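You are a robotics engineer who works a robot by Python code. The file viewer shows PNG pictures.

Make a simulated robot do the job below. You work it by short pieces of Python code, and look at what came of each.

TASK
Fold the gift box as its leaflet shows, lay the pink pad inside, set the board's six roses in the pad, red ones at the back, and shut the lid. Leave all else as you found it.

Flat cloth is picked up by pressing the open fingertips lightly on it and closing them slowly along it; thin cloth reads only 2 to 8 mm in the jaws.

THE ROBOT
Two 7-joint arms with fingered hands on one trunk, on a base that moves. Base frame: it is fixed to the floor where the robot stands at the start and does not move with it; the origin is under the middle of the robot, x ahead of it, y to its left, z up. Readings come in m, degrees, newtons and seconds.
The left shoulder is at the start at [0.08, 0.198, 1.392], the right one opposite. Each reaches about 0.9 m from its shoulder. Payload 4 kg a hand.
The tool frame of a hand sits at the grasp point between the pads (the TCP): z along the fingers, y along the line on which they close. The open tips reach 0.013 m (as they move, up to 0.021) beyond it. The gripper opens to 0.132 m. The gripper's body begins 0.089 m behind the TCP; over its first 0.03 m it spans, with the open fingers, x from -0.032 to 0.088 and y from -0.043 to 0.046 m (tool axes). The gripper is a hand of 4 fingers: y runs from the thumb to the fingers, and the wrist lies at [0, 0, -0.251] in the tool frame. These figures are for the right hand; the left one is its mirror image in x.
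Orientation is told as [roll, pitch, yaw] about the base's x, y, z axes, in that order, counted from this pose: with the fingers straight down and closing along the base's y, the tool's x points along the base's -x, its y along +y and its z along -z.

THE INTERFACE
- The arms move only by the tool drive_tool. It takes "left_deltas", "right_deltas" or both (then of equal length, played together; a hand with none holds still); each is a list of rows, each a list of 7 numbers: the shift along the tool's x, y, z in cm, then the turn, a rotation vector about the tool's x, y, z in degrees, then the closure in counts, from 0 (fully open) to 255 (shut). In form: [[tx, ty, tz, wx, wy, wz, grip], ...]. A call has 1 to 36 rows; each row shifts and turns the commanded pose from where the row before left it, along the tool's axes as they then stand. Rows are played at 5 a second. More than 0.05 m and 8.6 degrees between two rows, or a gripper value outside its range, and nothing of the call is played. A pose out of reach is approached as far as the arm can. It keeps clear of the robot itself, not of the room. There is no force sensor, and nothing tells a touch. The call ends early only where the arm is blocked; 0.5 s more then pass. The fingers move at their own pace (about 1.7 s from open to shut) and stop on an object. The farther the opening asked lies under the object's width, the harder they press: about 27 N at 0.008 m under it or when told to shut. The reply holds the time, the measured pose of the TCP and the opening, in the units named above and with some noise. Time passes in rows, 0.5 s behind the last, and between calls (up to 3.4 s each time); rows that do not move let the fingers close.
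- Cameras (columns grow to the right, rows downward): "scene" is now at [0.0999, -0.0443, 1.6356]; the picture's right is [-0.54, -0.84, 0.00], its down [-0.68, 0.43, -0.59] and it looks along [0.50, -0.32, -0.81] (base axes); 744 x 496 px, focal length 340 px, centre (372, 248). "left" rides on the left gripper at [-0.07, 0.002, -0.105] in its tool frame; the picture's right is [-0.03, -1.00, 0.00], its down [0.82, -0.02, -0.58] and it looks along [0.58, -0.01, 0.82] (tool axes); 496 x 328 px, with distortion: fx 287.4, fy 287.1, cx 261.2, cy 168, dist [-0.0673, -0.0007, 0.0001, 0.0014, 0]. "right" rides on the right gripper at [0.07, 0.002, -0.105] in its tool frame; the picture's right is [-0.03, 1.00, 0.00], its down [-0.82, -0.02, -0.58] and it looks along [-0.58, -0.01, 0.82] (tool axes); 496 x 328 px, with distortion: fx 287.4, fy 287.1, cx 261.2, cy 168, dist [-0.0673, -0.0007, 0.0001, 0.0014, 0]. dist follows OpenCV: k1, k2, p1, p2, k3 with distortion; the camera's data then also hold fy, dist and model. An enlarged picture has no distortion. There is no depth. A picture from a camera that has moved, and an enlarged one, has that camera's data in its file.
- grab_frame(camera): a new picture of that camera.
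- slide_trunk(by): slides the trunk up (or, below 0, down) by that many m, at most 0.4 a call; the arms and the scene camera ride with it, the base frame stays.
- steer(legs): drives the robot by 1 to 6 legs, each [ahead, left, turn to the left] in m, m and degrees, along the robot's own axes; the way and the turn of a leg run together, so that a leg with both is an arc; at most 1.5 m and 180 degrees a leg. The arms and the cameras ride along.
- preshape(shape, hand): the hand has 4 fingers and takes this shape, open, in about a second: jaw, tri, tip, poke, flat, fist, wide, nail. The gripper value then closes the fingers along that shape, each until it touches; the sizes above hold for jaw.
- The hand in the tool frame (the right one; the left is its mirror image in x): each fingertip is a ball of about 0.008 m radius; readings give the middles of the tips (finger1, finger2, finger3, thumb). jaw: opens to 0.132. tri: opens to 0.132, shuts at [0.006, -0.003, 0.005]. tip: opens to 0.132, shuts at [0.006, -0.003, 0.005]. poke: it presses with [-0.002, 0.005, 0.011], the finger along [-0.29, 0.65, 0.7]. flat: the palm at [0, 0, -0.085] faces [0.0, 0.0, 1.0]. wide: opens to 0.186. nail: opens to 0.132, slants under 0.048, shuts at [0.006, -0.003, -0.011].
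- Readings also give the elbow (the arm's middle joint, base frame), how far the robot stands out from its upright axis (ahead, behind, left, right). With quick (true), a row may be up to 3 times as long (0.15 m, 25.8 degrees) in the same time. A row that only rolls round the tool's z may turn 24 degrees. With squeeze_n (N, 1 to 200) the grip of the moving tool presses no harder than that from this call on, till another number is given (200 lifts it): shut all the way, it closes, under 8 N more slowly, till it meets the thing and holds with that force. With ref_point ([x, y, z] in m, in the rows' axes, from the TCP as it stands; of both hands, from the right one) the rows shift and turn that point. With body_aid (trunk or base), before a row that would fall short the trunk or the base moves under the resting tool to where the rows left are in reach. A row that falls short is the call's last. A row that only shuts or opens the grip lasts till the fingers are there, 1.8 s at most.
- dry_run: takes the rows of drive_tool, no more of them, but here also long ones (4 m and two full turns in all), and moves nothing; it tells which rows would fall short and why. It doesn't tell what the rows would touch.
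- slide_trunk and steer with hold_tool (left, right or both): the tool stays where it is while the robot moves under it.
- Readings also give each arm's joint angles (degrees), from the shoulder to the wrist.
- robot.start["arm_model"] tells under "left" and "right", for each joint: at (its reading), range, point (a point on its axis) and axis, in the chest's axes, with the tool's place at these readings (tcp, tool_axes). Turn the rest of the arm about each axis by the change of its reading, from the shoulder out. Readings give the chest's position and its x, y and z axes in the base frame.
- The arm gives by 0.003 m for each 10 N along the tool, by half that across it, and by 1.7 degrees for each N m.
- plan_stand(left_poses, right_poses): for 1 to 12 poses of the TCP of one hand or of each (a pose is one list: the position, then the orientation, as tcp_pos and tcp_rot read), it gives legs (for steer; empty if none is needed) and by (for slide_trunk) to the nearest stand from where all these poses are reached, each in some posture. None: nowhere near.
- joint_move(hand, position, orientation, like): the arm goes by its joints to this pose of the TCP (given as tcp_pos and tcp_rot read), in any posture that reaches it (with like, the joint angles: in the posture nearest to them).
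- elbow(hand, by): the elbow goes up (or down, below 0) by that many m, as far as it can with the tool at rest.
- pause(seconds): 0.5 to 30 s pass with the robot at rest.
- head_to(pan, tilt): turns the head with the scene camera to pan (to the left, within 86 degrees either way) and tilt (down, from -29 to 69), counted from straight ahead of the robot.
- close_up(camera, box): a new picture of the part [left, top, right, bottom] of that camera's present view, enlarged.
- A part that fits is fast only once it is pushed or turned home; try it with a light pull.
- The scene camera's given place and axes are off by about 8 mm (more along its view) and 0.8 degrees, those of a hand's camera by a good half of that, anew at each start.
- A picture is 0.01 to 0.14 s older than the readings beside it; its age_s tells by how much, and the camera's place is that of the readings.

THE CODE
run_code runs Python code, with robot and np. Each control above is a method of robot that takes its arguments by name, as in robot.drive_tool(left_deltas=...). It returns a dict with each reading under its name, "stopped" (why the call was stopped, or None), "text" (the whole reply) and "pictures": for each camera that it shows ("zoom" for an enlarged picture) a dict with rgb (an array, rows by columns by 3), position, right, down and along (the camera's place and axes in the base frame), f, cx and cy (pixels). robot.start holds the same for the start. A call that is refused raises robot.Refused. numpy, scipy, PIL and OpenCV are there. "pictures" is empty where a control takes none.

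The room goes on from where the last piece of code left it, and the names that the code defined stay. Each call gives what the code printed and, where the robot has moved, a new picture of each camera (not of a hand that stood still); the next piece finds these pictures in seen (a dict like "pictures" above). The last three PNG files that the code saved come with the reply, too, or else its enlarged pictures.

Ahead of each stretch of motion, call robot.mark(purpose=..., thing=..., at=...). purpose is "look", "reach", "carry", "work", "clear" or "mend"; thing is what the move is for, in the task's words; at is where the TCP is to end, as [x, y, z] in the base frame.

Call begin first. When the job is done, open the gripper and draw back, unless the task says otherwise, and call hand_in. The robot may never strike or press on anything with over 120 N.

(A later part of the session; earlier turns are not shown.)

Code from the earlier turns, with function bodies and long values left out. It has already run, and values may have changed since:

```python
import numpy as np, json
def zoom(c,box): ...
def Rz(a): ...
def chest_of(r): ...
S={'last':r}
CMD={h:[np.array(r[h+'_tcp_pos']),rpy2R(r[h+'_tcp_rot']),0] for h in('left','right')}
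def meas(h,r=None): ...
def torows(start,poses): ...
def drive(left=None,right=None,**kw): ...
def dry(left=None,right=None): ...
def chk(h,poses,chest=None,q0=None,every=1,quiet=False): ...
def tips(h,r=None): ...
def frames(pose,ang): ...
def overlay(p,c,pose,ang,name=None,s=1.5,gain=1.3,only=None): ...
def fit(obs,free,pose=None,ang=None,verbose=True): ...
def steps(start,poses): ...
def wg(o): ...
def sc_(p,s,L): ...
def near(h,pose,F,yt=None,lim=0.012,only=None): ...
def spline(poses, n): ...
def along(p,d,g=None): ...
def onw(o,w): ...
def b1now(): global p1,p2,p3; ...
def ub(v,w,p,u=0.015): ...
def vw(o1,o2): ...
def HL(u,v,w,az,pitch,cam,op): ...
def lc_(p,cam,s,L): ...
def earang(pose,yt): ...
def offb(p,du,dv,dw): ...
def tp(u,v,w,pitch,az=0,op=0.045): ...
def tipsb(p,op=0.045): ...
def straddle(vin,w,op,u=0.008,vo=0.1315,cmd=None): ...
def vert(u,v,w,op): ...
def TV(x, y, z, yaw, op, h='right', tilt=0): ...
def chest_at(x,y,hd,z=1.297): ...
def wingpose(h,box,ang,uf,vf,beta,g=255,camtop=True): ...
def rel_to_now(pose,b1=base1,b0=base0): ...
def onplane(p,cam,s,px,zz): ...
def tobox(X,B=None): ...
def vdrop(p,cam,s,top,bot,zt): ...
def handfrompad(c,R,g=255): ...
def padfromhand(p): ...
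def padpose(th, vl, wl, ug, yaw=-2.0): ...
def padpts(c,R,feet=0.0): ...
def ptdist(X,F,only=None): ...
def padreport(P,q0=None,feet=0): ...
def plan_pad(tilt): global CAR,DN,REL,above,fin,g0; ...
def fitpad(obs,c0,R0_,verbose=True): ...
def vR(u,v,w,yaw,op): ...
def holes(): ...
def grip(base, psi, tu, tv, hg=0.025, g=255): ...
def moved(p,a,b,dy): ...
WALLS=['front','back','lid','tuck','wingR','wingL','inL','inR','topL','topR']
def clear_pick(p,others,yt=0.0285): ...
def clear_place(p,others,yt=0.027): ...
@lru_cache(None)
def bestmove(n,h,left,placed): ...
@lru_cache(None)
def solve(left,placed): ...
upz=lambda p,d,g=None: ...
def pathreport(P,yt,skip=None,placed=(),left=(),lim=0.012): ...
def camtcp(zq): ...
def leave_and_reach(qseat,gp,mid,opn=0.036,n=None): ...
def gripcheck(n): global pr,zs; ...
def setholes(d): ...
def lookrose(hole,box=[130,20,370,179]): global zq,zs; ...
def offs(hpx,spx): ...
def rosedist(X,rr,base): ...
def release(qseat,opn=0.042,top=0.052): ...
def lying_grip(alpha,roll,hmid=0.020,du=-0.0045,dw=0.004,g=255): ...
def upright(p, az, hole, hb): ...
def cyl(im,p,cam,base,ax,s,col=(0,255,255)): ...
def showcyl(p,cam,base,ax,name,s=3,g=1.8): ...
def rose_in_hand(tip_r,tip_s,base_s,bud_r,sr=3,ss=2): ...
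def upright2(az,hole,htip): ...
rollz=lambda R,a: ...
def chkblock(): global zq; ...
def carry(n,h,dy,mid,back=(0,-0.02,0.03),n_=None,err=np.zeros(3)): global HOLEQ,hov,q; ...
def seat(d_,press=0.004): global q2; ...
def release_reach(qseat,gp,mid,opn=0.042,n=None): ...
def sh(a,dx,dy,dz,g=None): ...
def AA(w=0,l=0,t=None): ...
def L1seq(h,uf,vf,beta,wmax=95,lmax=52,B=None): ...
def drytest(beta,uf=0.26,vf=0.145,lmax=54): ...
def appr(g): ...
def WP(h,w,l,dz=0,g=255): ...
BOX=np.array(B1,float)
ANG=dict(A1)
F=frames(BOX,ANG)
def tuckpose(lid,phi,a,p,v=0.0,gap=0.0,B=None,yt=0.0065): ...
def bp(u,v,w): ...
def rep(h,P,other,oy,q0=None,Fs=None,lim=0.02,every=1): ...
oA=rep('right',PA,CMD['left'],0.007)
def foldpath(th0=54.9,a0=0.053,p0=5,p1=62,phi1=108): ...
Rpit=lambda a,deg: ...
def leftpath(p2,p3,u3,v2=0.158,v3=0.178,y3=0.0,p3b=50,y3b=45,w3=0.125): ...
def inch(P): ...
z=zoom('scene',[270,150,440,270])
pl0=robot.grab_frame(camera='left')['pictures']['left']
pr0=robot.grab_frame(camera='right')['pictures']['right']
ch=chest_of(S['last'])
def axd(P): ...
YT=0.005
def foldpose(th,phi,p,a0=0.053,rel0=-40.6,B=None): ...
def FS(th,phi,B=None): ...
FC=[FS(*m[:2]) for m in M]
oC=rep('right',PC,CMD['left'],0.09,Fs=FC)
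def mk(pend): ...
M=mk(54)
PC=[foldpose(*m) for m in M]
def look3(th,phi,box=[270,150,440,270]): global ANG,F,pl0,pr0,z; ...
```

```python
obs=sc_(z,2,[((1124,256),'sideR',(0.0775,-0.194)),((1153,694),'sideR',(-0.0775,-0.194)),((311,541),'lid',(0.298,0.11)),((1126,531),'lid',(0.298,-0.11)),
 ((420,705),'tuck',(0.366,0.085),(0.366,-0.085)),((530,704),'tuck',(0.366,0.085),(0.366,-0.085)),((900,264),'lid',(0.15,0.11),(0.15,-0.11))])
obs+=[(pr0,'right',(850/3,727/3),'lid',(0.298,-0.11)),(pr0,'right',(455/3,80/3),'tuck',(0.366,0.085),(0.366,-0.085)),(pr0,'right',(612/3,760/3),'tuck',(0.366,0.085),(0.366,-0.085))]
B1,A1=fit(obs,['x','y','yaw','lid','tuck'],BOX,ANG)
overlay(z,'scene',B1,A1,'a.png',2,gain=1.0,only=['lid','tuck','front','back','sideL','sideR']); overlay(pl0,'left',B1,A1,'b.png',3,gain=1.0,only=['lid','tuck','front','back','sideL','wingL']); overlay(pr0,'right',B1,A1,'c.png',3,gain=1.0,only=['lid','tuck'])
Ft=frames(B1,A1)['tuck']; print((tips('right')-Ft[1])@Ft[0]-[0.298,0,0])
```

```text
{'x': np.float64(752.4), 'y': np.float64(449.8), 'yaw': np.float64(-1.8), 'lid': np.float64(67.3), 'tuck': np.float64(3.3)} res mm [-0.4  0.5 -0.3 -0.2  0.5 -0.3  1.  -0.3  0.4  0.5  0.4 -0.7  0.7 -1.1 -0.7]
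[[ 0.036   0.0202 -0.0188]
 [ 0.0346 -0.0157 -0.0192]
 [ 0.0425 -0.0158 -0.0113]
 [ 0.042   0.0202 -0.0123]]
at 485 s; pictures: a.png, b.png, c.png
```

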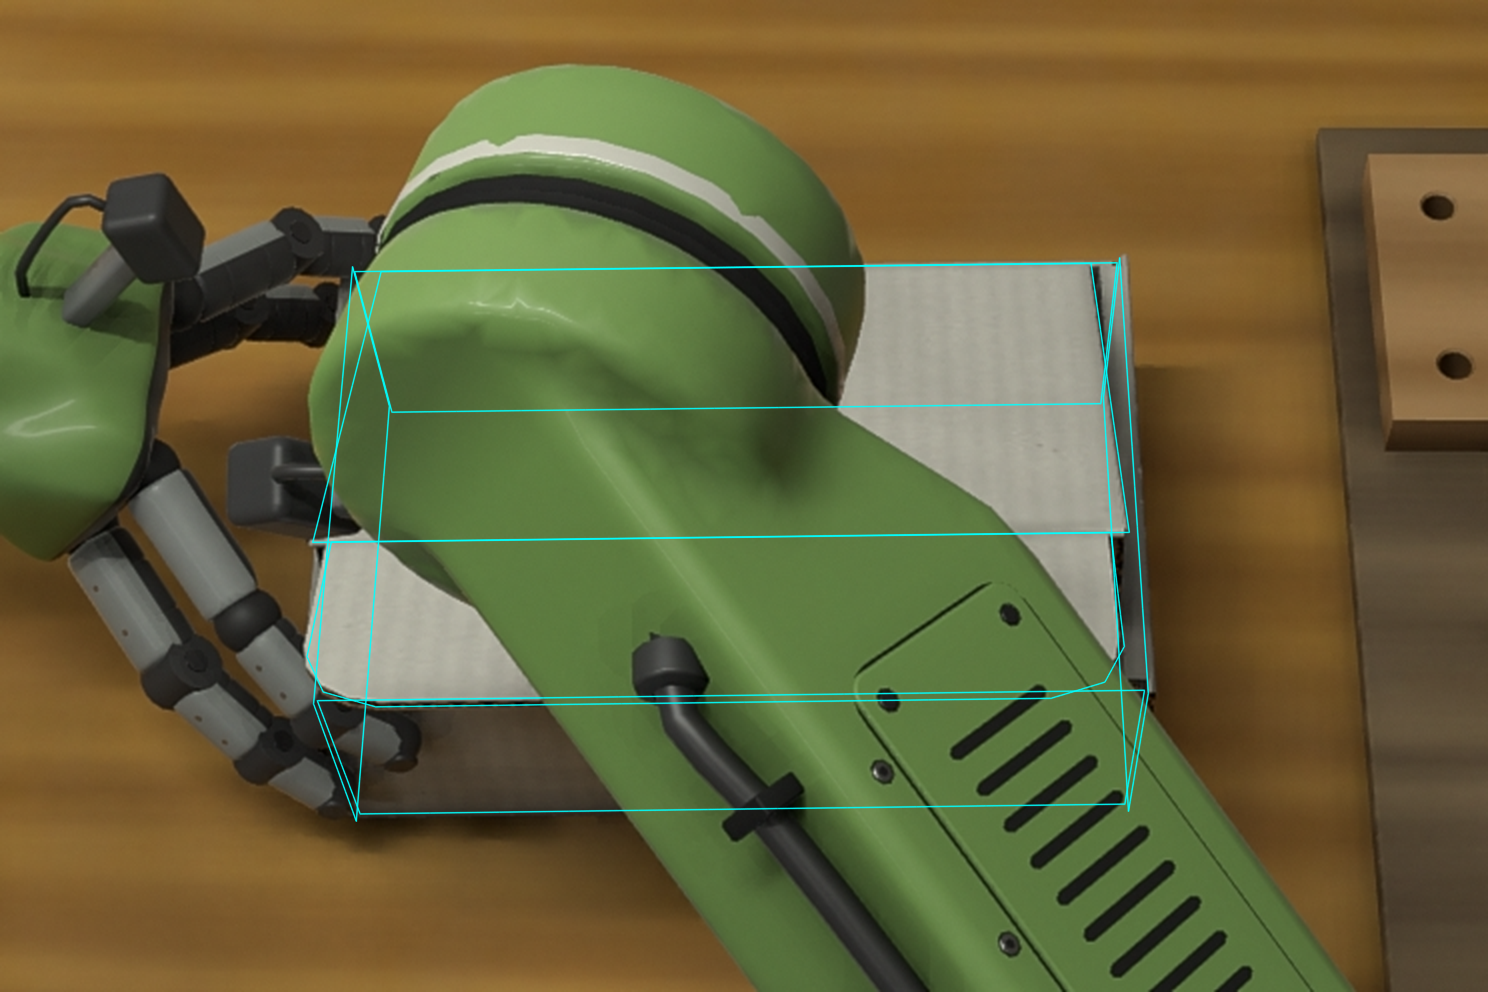

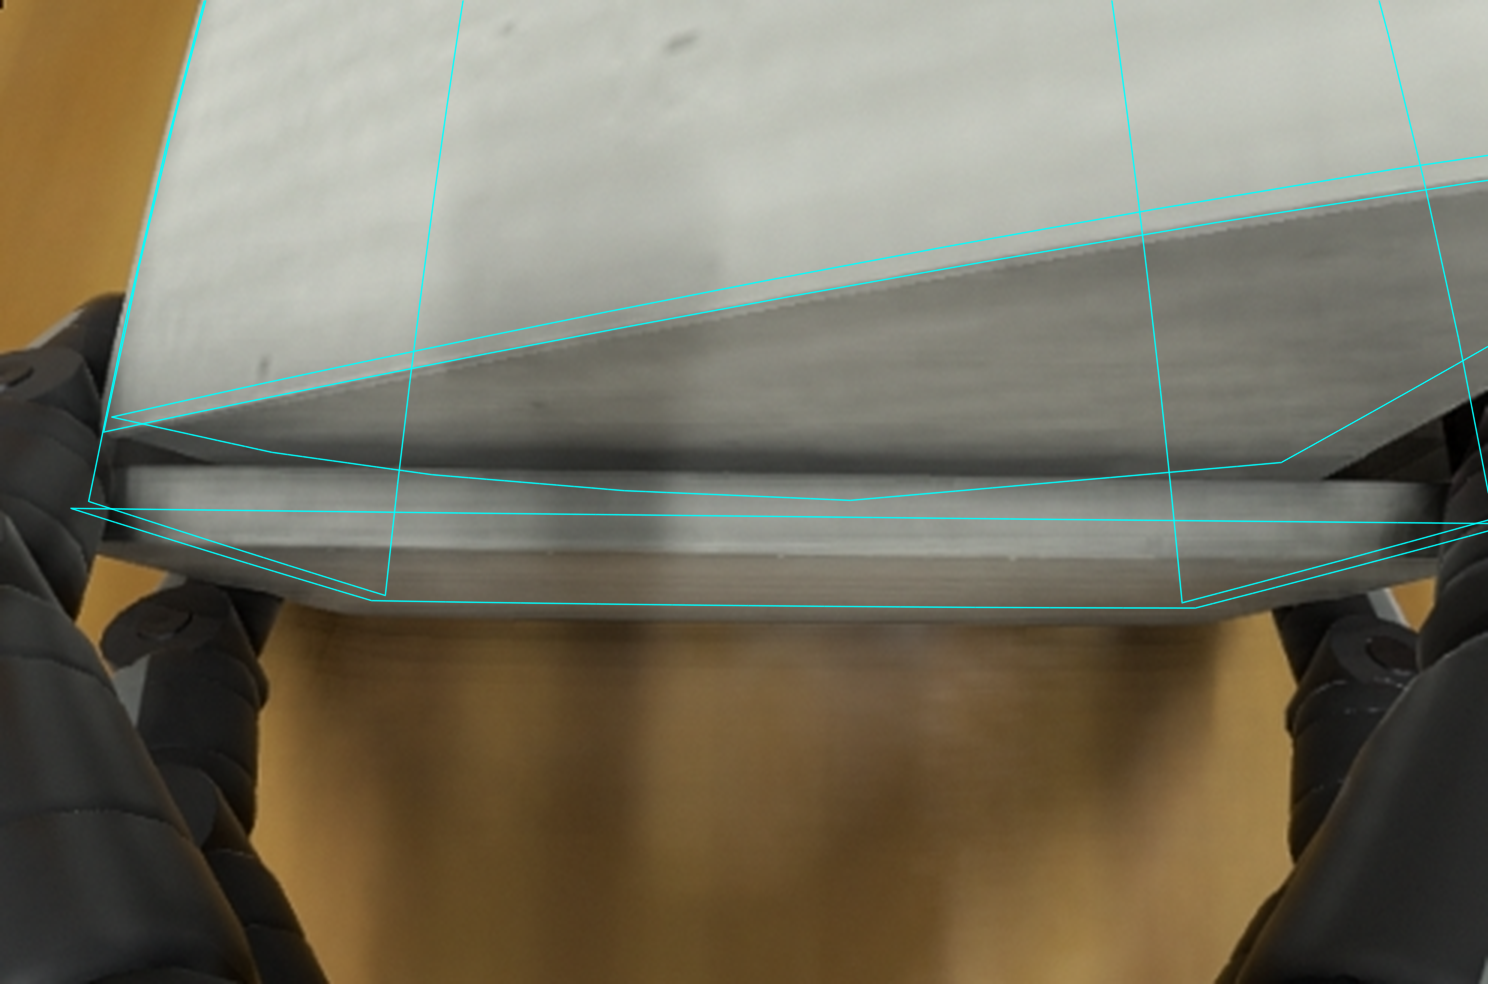

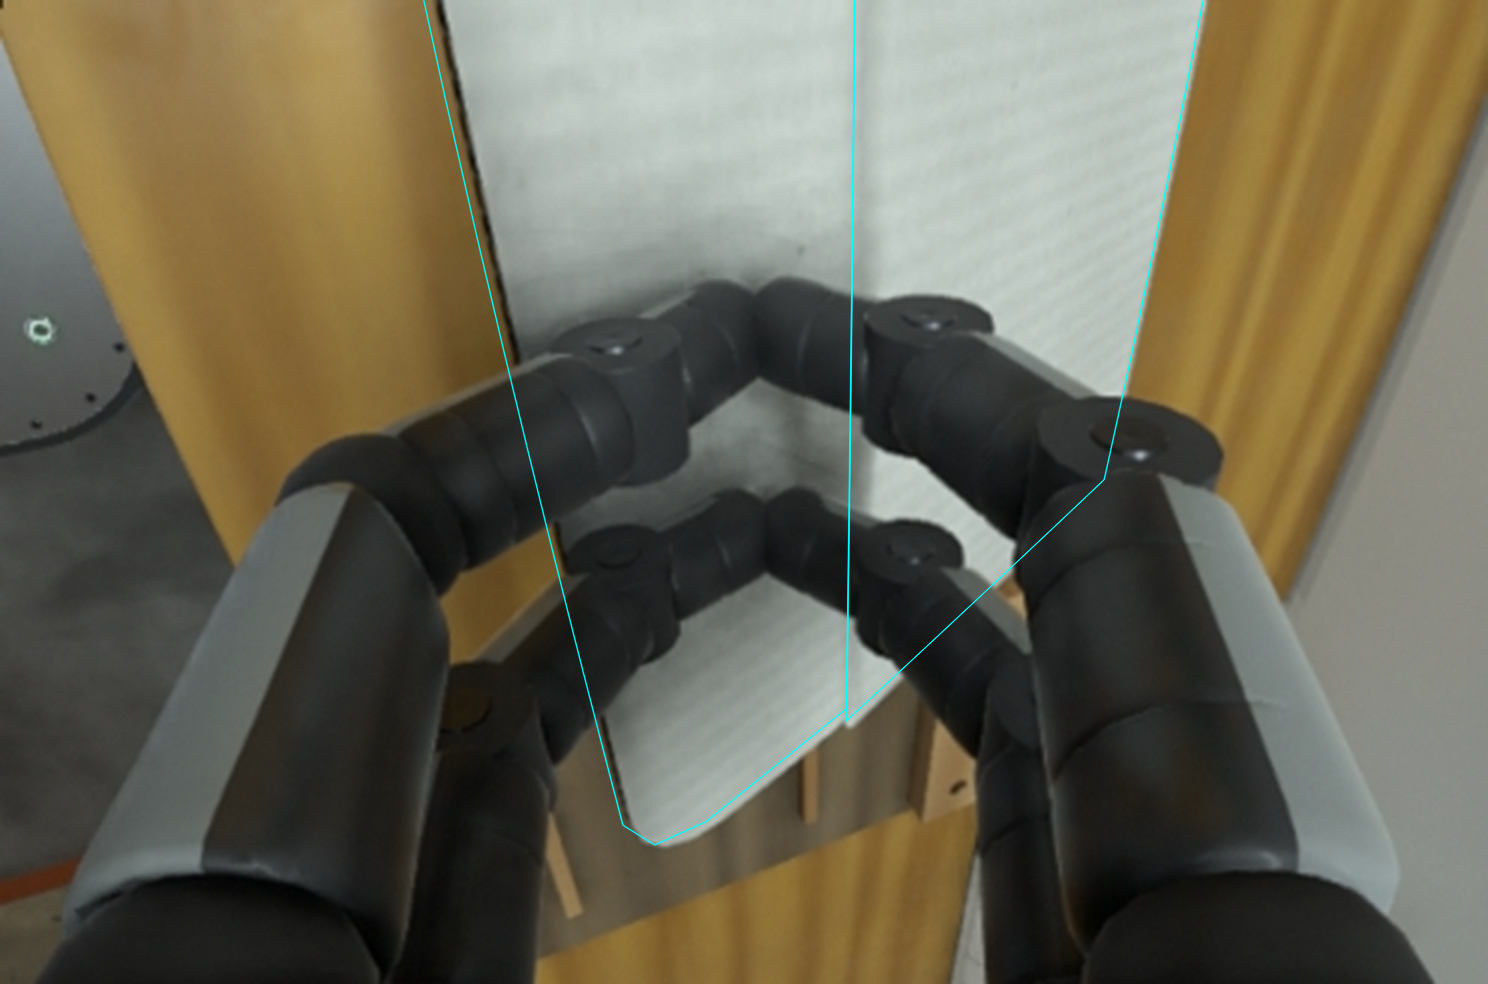

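```python
BOX=np.array(B1,float); ANG=dict(A1); Rb_=Rz(BOX[3]); F=frames(BOX,ANG)
def ori(p):
    pr_=np.radians(p); zz=Rb_@np.array([np.sin(pr_),0,-np.cos(pr_)]); x=Rb_@np.array([0,1.,0]); nd=Rb_@np.array([-np.cos(pr_),0,-np.sin(pr_)])
    return np.stack([x,np.cross(zz,x),zz],1),zz,nd
def pinchpose(th,phi,a,p,g=255,v=0.0):
    R,t=FS(th,phi)['tuck']; X=R@np.array([0.298+a,v,-0.001])+t; Rr,zz,nd=ori(p); return [X-0.0045*zz,Rr,g]
def pushpose(th,phi,a,p,op,v=0.0):
    R,t=FS(th,phi)['tuck']; X=R@np.array([0.298+a,v,-0.0095])+t; Rr,zz,nd=ori(p); return [X-0.0045*zz+(op/2+0.008)*nd,Rr,wg(op)]
def free(u,w,p,op,v=0.0): return [bp(u,v,w),ori(p)[0],wg(op) if op>0 else 255]
pn=pinchpose(66,1,0.057,80,wg(0.032)); print(tobox(pn[0]))
keys=[CMD['right'],free(-0.098,0.181,33,0),free(-0.135,0.192,52,0.012),along(pn,-0.04)]
PD=spline(keys,None)+[along(pn,d) for d in(-0.022,-0.008,0)]; steps(CMD['right'],PD)
oD=rep('right',PD,CMD['left'],0.09,Fs=[FS(66,1)]*len(PD))
M1=[(65,6,83),(62.5,13,86),(59,22,88),(55.5,32,90),(53,42,91),(51.5,52,92),(50.5,62,93)]
PE=[pinchpose(th,ph,0.057,p) for th,ph,p in M1]
M2=[(50.5,62,93),(51,69,89),(52,76,84),(53,83,79),(54,90,74),(55,97,69),(56,103,64),(57,108,60),(60,108,57),(63,107.5,55),(66,106.5,54),(69,105,54)]
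def apush(th,ph,p): return 0.057-0.008*np.radians(th-0.5+ph-p)
PF=[pushpose(th,ph,apush(th,ph,p),p,0.022) for th,ph,p in M2]
print('fold'); oE=rep('right',PE+PF,CMD['left'],0.09,q0=oD[-1][0],Fs=[FS(*m[:2]) for m in M1+M2])
print([axd(x[6])[1:] for x in (oD[-4],oD[-1],oE[3],oE[7])])
d=dry(None,PD+PE+PF)
```

```text
[-0.1149 -0.      0.1577]
max step cm 1.8 deg 6.3
0 [-0.095  0.     0.177] [ -42  -30   81   63   16 -110   72] e0.0 g-0.34 {'tuck': 6} hh 0.117 wr [0.53 0.46 1.16]
1 [-0.103 -0.     0.184] [ -45  -35   79   70    8 -104   73] e0.0 g-0.41 {'tuck': 8} hh 0.122 wr [0.5  0.46 1.15]
2 [-0.116 -0.     0.189] [ -50  -41   77   76    0 -100   75] e0.0 g-0.50 {'tuck': 7} hh 0.127 wr [0.47 0.46 1.14]
3 [-0.13  -0.     0.192] [-55 -45  74  81  -9 -95  79] e0.0 g-0.57 {'tuck': 14} hh 0.132 wr [0.43 0.46 1.12]
4 [-0.138  0.     0.192] [-59 -47  71  84 -19 -91  83] e0.0 g-0.62 {'tuck': 19} hh 0.133 wr [0.41 0.46 1.1 ]
5 [-0.144 -0.     0.189] [-62 -48  67  85 -28 -87  88] e0.0 g-0.66 {} hh 0.132 wr [0.39 0.46 1.07]
6 [-0.149 -0.     0.183] [-66 -48  63  84 -38 -84  95] e0.0 g-0.67 {} hh 0.128 wr [0.37 0.46 1.04]
7 [-0.153  0.     0.175] [-68 -46  58  83 -47 -82 102] e0.0 g-0.67 {} hh 0.122 wr [0.36 0.46 1.01]
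8 [-0.154 -0.     0.165] [-70 -43  53  79 -56 -82 110] e0.0 g-0.64 {} hh 0.113 wr [0.35 0.46 0.97]
9 [-0.137 -0.     0.162] [-66 -42  53  78 -58 -77 108] e0.0 g-0.61 {'tuck': 15} hh 0.104 wr [0.37 0.46 0.97]
10 [-0.123 -0.     0.159] [-63 -40  53  76 -59 -74 107] e0.0 g-0.58 {'tuck': 12} hh 0.097 wr [0.38 0.46 0.96]
11 [-0.115 -0.     0.158] [-62 -39  53  76 -59 -72 106] e0.0 g-0.56 {'tuck': 14} hh 0.095 wr [0.39 0.46 0.96]
fold
0 [-0.115 -0.     0.156] [-62 -38  50  74 -64 -72 110] e0.0 g-0.55 {'tuck': -2} hh 0.101 wr [0.39 0.46 0.95]
1 [-0.114  0.     0.157] [-62 -37  48  73 -68 -72 114] e0.0 g-0.53 {'tuck': -2} hh 0.101 wr [0.39 0.46 0.94]
2 [-0.11 -0.    0.16] [-62 -36  47  73 -71 -71 115] e0.0 g-0.51 {'tuck': -2} hh 0.100 wr [0.39 0.46 0.93]
3 [-0.106  0.     0.161] [-61 -34  46  71 -74 -71 118] e0.0 g-0.49 {'tuck': -2} hh 0.099 wr [0.4  0.46 0.92]
4 [-0.102  0.     0.158] [-60 -33  45  70 -76 -70 119] e0.0 g-0.47 {'tuck': -2} hh 0.096 wr [0.4  0.46 0.92]
5 [-0.099  0.     0.153] [-60 -31  43  69 -79 -70 121] e0.0 g-0.45 {'tuck': -2} hh 0.090 wr [0.4  0.46 0.91]
6 [-0.094 -0.     0.146] [-59 -30  42  67 -81 -70 124] e0.0 g-0.42 {'tuck': -2} hh 0.085 wr [0.41 0.46 0.9 ]
7 [-0.094 -0.     0.136] [-59 -28  40  66 -82 -70 126] e0.0 g-0.41 {'tuck': -1} hh 0.076 wr [0.41 0.46 0.89]
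8 [-0.093  0.     0.13 ] [-59 -30  42  66 -77 -68 121] e0.0 g-0.43 {'tuck': -1} hh 0.073 wr [0.41 0.46 0.9 ]
9 [-0.091  0.     0.122] [-58 -32  45  67 -71 -67 115] e0.0 g-0.45 {'tuck': -1} hh 0.071 wr [0.41 0.46 0.91]
10 [-0.089 -0.     0.116] [-57 -34  49  68 -64 -65 109] e0.0 g-0.46 {'front': 18, 'tuck': -1} hh 0.070 wr [0.42 0.46 0.93]
11 [-0.087  0.     0.111] [-56 -35  52  68 -56 -65 102] e0.0 g-0.47 {'front': 13, 'tuck': -1} hh 0.069 wr [0.42 0.46 0.94]
12 [-0.084  0.     0.107] [-54 -36  55  68 -49 -65  96] e0.0 g-0.48 {'front': 9, 'tuck': -1} hh 0.068 wr [0.43 0.46 0.96]
13 [-0.082 -0.     0.104] [-53 -37  58  68 -40 -66  89] e0.0 g-0.47 {'front': 7, 'tuck': -1} hh 0.067 wr [0.44 0.46 0.98]
14 [-0.08   0.     0.102] [-51 -37  61  67 -34 -67  85] e0.0 g-0.47 {'front': 5, 'tuck': -1} hh 0.067 wr [0.46 0.46 0.99]
15 [-0.082  0.     0.096] [-51 -37  62  66 -30 -69  82] e0.0 g-0.46 {'front': 4, 'tuck': -1} hh 0.066 wr [0.46 0.46 0.99]
16 [-0.085 -0.     0.089] [-50 -37  63  66 -27 -69  81] e0.0 g-0.46 {'front': 6, 'tuck': -1} hh 0.064 wr [0.46 0.46 1.  ]
17 [-0.087  0.     0.083] [-50 -36  63  65 -27 -69  81] e0.0 g-0.46 {'front': 8, 'lid': 20, 'tuck': -1} hh 0.064 wr [0.46 0.46 0.99]
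18 [-0.089 -0.     0.075] [-51 -36  62  65 -27 -69  82] e0.0 g-0.46 {'front': 8, 'lid': 19, 'tuck': -1} hh 0.064 wr [0.46 0.46 0.98]
[[[0.096, -0.154, -0.317], [0.132, -0.056, -0.318]], [[0.11, -0.141, -0.322], [0.149, -0.068, -0.323]], [[0.113, -0.138, -0.342], [0.142, -0.084, -0.349]], [[0.12, -0.131, -0.359], [0.141, -0.097, -0.368]]]
every row is in reach
right fingertips at the last pose, as now bent (base frame): [[0.669, 0.47, 0.836], [0.668, 0.434, 0.836], [0.662, 0.434, 0.828], [0.664, 0.47, 0.828]]
at 485 s; pictures: scene
```

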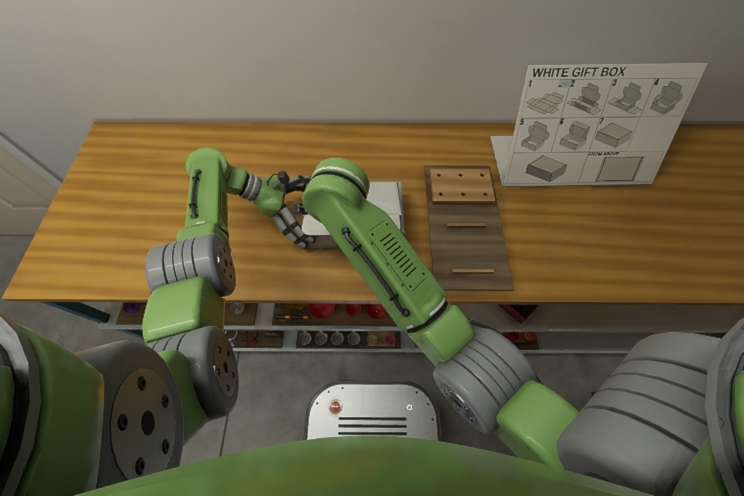

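```python
VP=-0.02
def prepinch(th,ph,v=VP):
    pn=pinchpose(th,ph,0.057,80,wg(0.032),v); pre=pinchpose(th,ph,0.057+0.031,70,wg(0.032),v)
    return pn,pre
pn,pre=prepinch(66,1)
keys=[CMD['right'],free(-0.098,0.181,32,0,-0.004),free(-0.132,0.191,50,0.010,-0.014),pre]
PD=spline(keys,None); oD=rep('right',PD,CMD['left'],0.09,Fs=[FS(66,1)]*len(PD)); print(axd(oD[-1][6]))
ext=[[PD[-1][0]+np.array([-0.01*k,0.0,0]),PD[-1][1],255] for k in range(1,16)]
d=robot.dry_run(right_deltas=torows(CMD['right'],PD+ext)); print(len(PD),d['text'][:300])
e0=pushpose(50.5,62,0.055,93,0.022,VP)
ext=[[e0[0]+np.array([-0.01*k,0.0,0]),e0[1],255] for k in range(1,16)]
d=robot.dry_run(right_deltas=torows(CMD['right'],PD+[pn,e0]+ext)); print(len(PD)+2,d['text'][:300])
```

```text
0 [-0.096 -0.003  0.179] [ -42  -31   81   64   16 -110   72] e0.0 g-0.35 {'tuck': 7} hh 0.121 wr [0.53 0.45 1.16]
1 [-0.106 -0.007  0.185] [ -45  -38   79   72    8 -104   72] e0.0 g-0.43 {'tuck': 8} hh 0.129 wr [0.49 0.45 1.15]
2 [-0.121 -0.011  0.189] [-50 -44  77  80  -1 -98  74] e0.0 g-0.52 {'tuck': 9} hh 0.136 wr [0.46 0.45 1.13]
3 [-0.132 -0.014  0.191] [-54 -48  73  85 -11 -93  78] e0.0 g-0.60 {'tuck': 15} hh 0.141 wr [0.43 0.45 1.11]
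4 [-0.138 -0.016  0.188] [-57 -50  69  87 -21 -87  82] e0.0 g-0.64 {'tuck': 16} hh 0.140 wr [0.4  0.44 1.09]
5 [-0.142 -0.019  0.181] [-61 -50  64  88 -32 -82  88] e0.0 g-0.67 {'tuck': 17} hh 0.135 wr [0.39 0.44 1.06]
6 [-0.143 -0.02   0.171] [-63 -49  59  86 -43 -78  96] e0.0 g-0.67 {} hh 0.127 wr [0.37 0.44 1.02]
[[0.052, -0.253, -0.268], [0.097, -0.163, -0.293], [0.144, -0.071, -0.282]]
7 every row is in reach
right fingertips at the last pose, as now bent (base frame): [[0.464, 0.453, 0.933], [0.463, 0.417, 0.933], [0.459, 0.417, 0.924], [0.461, 0.453, 0.924]]
9 every row is in reach
right fingertips at the last pose, as now bent (base frame): [[0.511, 0.451, 0.9], [0.509, 0.415, 0.9], [0.51, 0.415, 0.89], [0.511, 0.451, 0.89]]
at 485 s; pictures: scene
```

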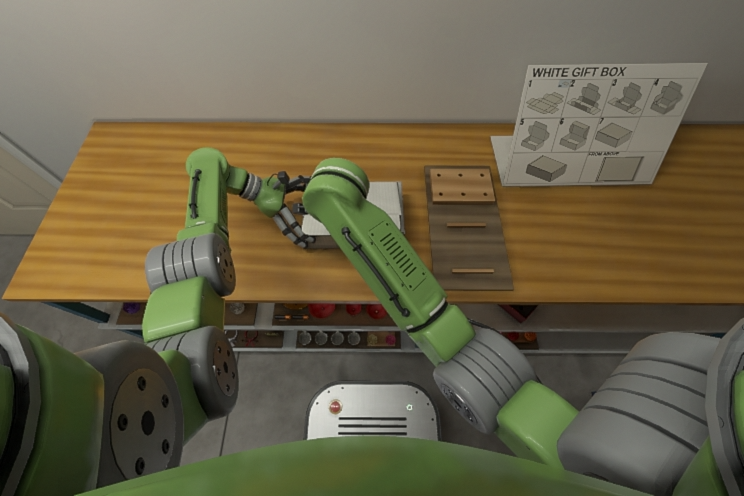

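```python
robot.mark(purpose='mend',thing='tuck flap of the lid',at=[float(x) for x in pn[0]])
r=drive(None,PD[:3]); look3(67.3,3.3)
overlay(pl0,'left',BOX,ANG,'b.png',3,gain=1.0,only=['lid','tuck','front','back','sideL','wingL'])
```

```text
t 486.4 stopped: None base [0.1807, 0.4273, -2.9] chest z 1.2916
  left [0.7591 0.5555 0.8049] [-0.3, -49.1, -91.9] open 0.1625 | err mm [ 3.8 -0.6  0. ] deg 0.2 q [16.7, 20.6, 38.8, 17.1, 83.9, -113.6, 16.8]
  right [0.6274 0.4426 0.9493] [43.8, -0.4, -91.9] open 0.0061 | err mm [-3.3 -0.1 -2. ] deg 0.5 q [-50.5, -44.2, 77.4, 79.0, -2.2, -98.5, 75.4]
at 486 s; pictures: scene, right, a.png, c.png, b.png
```

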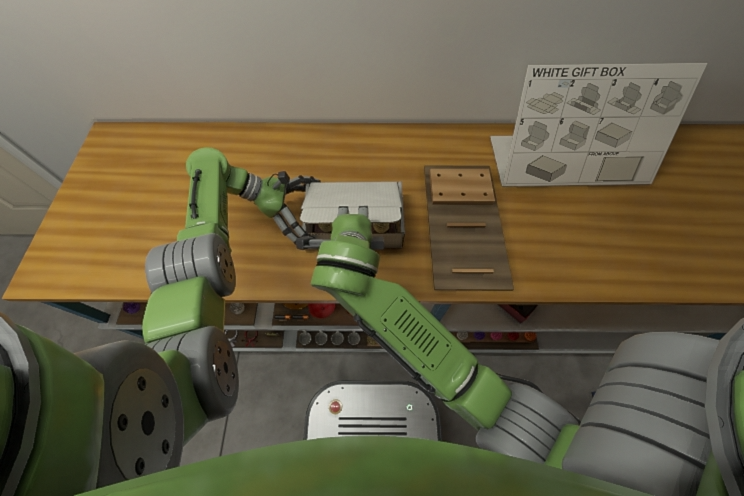

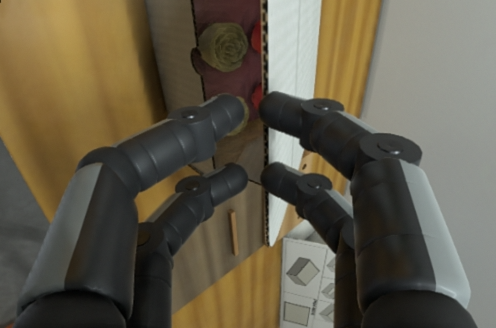

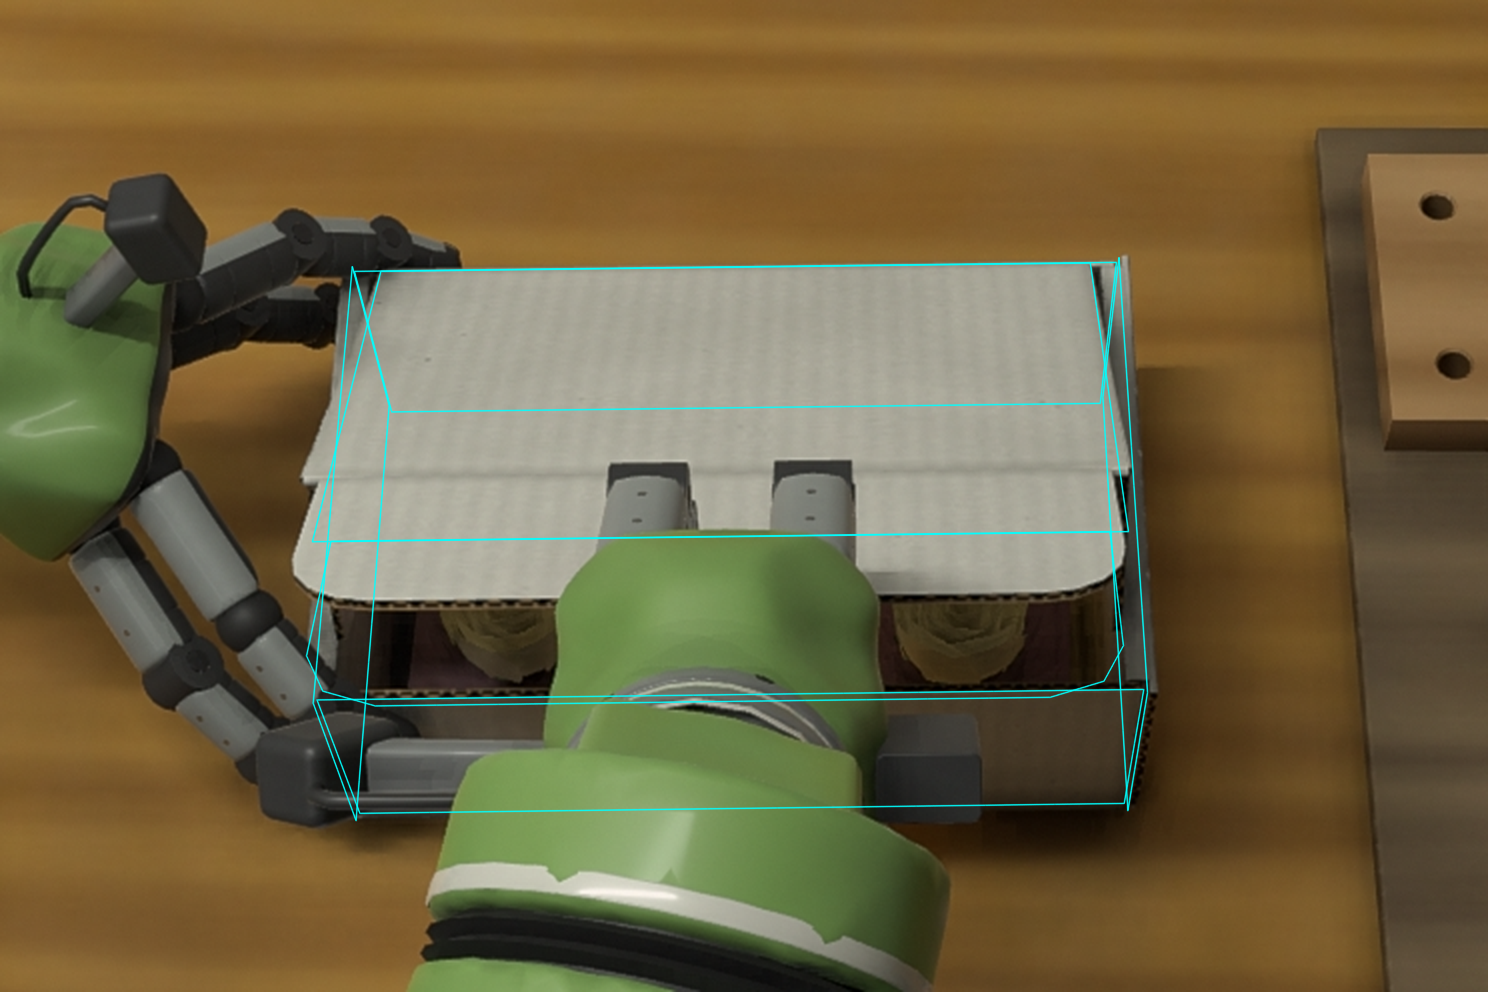

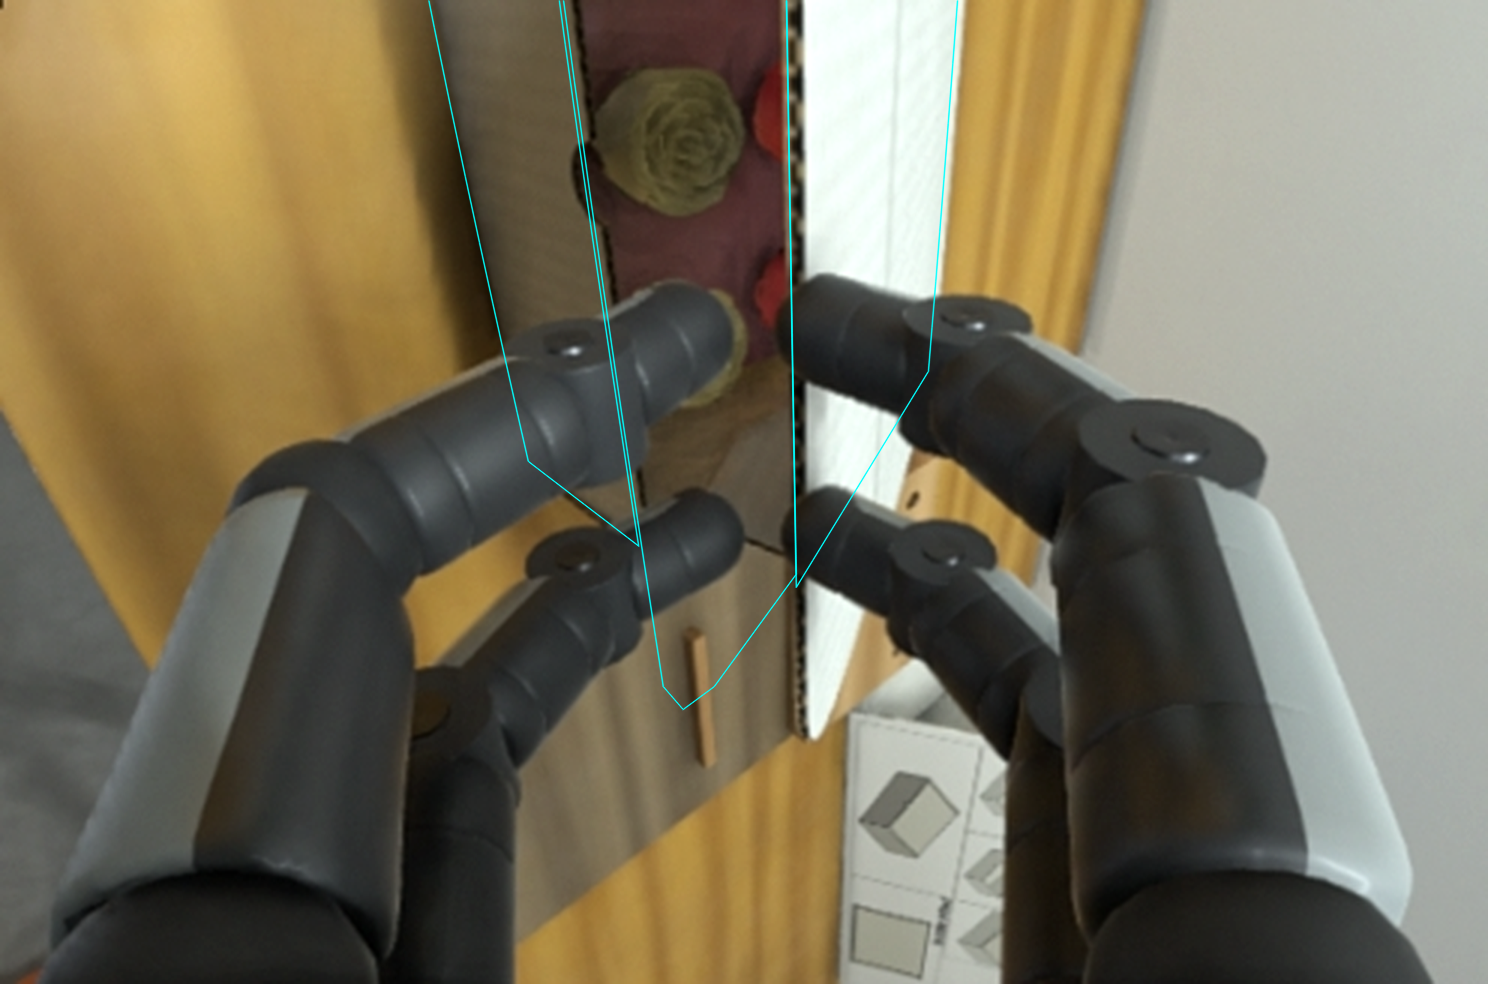

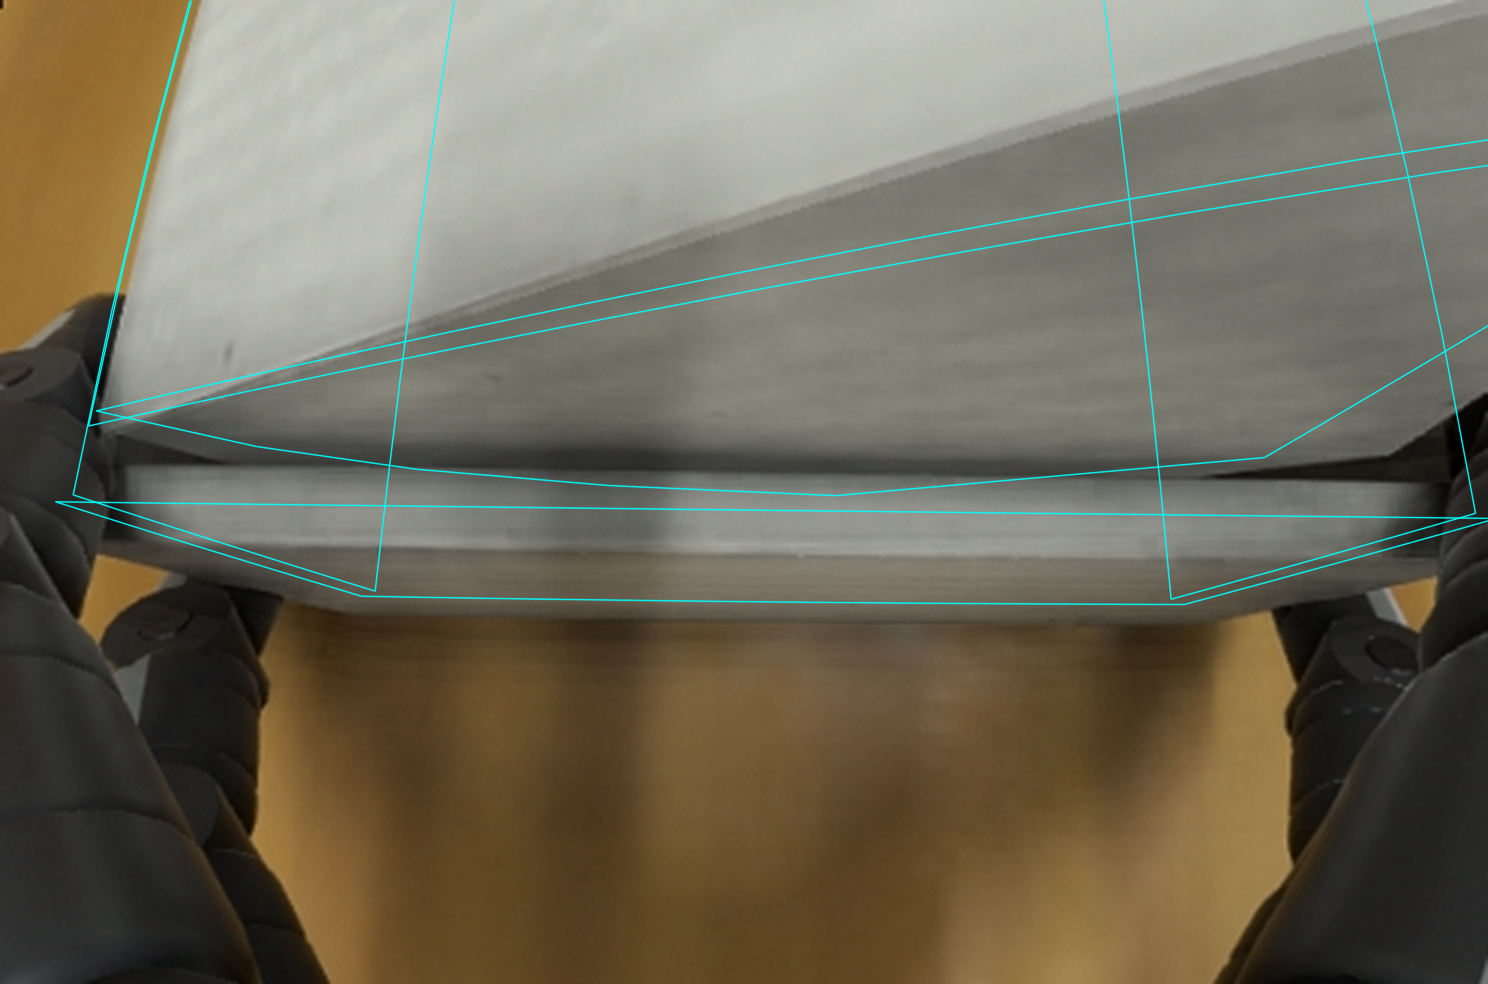

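```python
obs=sc_(z,2,[((1126,257),'sideR',(0.0775,-0.194)),((1155,693),'sideR',(-0.0775,-0.194)),((303,480),'lid',(0.298,0.11)),((1130,470),'lid',(0.298,-0.11)),
 ((420,604),'tuck',(0.366,0.085),(0.366,-0.085)),((980,598),'tuck',(0.366,0.085),(0.366,-0.085)),((500,268),'lid',(0.15,0.11),(0.15,-0.11)),((1000,264),'lid',(0.15,0.11),(0.15,-0.11))])
obs+=[(pr0,'right',(795/3,80/3),'tuck',(0.366,0.085),(0.366,-0.085)),(pr0,'right',(799/3,680/3),'tuck',(0.366,0.085),(0.366,-0.085))]
B1,A1=fit(obs,['x','y','yaw','lid','tuck'],BOX,ANG)
Ft=frames(B1,A1)['tuck']; print((tips('right')-Ft[1])@Ft[0]-[0.298,0,-0.001]); print(r['right_fingertips'])
zq=zoom('right',[190,60,340,210]); overlay(zq,'right',B1,A1,'a.png',3,gain=1.3,only=['tuck'])
```

```text
{'x': np.float64(751.9), 'y': np.float64(449.3), 'yaw': np.float64(-1.8), 'lid': np.float64(60.1), 'tuck': np.float64(-0.0)} res mm [-0.7  0.4 -0.7  0.2  0.4  0.1  0.9  0.2  1.   1.1 -0.1  0.4 -1.3 -0.6]
[[ 0.0751  0.0072 -0.0063]
 [ 0.0754 -0.0283 -0.0065]
 [ 0.0813 -0.0295  0.015 ]
 [ 0.0813  0.0066  0.0145]]
[[0.0179, 0.0108, 0.0051], [-0.0176, 0.0107, 0.005], [-0.0187, -0.0116, 0.0052], [0.0174, -0.0109, 0.0049]]
at 486 s; pictures: a.png
```

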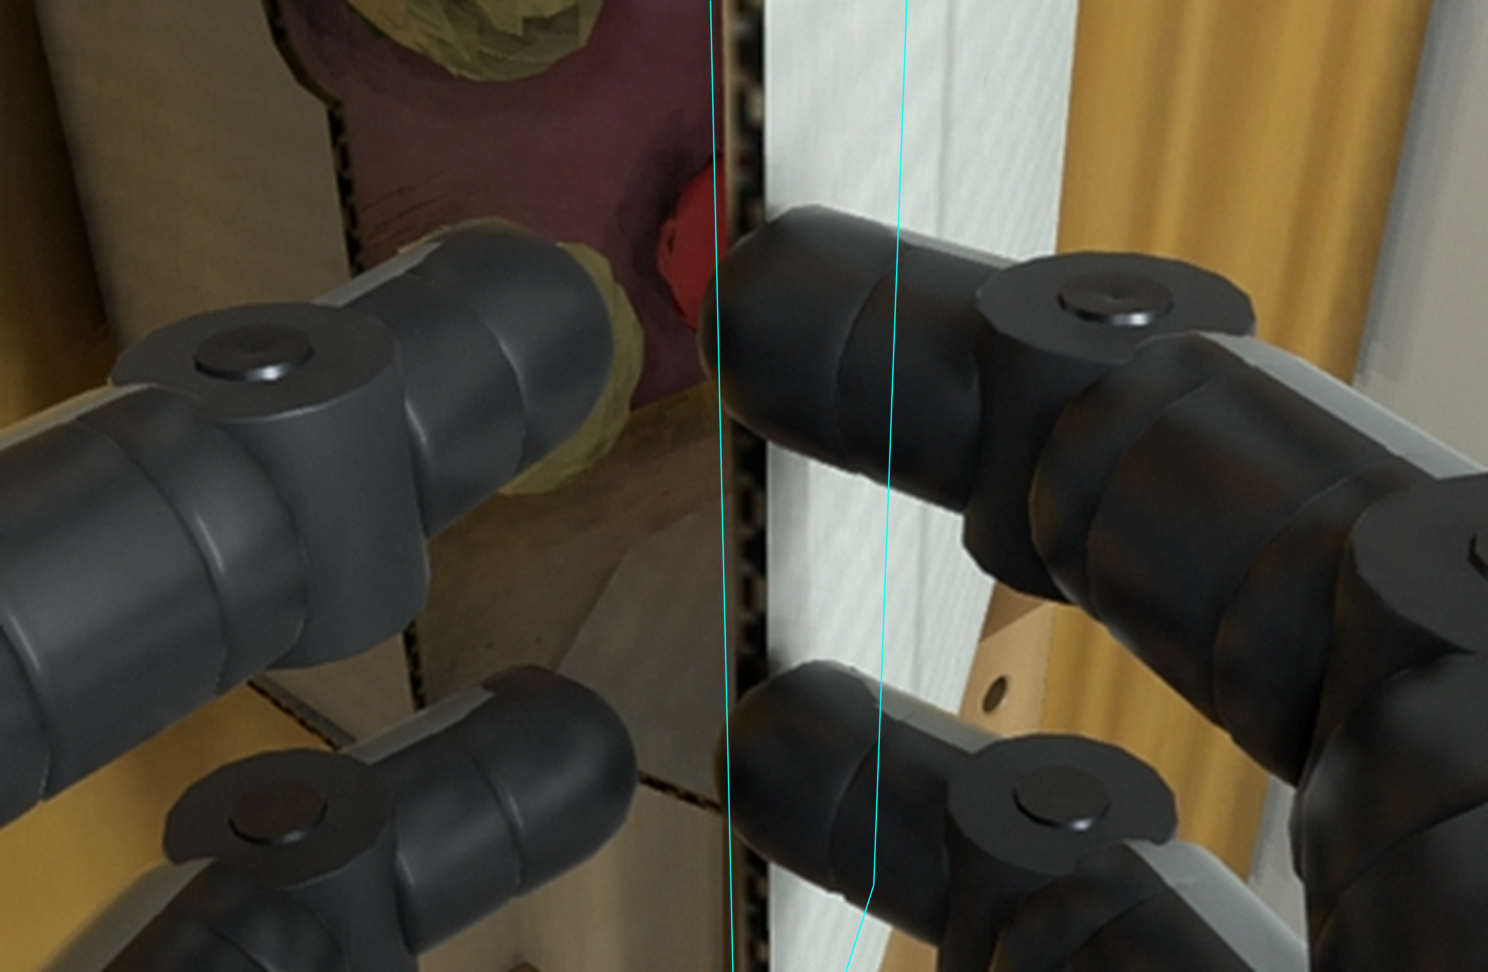

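```python
BOX=np.array(B1,float); ANG=dict(A1); Rb_=Rz(BOX[3]); F=frames(BOX,ANG)
def edgepose(th,p,op,a=0.0745,n=-0.0075,v=-0.012):
    R,t=FS(th,0)['tuck']; X=R@np.array([0.298+a,v,-0.001+n])+t; Rr,zz,nd=ori(p); return [X-0.0045*zz+(op/2+0.008)*nd,Rr,wg(op)]
e=edgepose(60.1,44,0.006,n=-0.0064,v=-0.0105); print('model vs meas',np.round((e[0]-meas('right')[0])*1000,1),'cmd-meas',np.round((CMD['right'][0]-meas('right')[0])*1000,1))
off=np.array([0.002,0,0.0015])
P=[edgepose(th,p,op) for th,p,op in((58.5,47,0.012),(56,51,0.020),(53,55,0.026),(50.5,58,0.03),(49,60,0.03))]
P=[[x[0]+off,x[1],x[2]] for x in P]
robot.mark(purpose='mend',thing='tuck flap of the lid',at=[float(x) for x in P[-1][0]])
r=drive(None,P); look3(49,0)
```

```text
model vs meas [ 1.   0.2 -0.9] cmd-meas [3.3 0.1 2. ]
t 487.9 stopped: None base [0.1807, 0.4273, -2.9] chest z 1.2916
  left [0.7591 0.5557 0.8048] [-0.3, -48.8, -92.0] open 0.1625 | err mm [ 3.8 -0.4 -0.1] deg 0.3 q [16.7, 20.4, 39.0, 17.2, 83.7, -113.6, 16.8]
  right [0.6502 0.4411 0.969 ] [60.0, -0.4, -92.2] open 0.0306 | err mm [-2.7  0.5 -2.6] deg 0.5 q [-53.8, -44.3, 69.4, 83.2, -23.5, -83.5, 77.6]
at 488 s; pictures: scene, right, a.png, c.png
```

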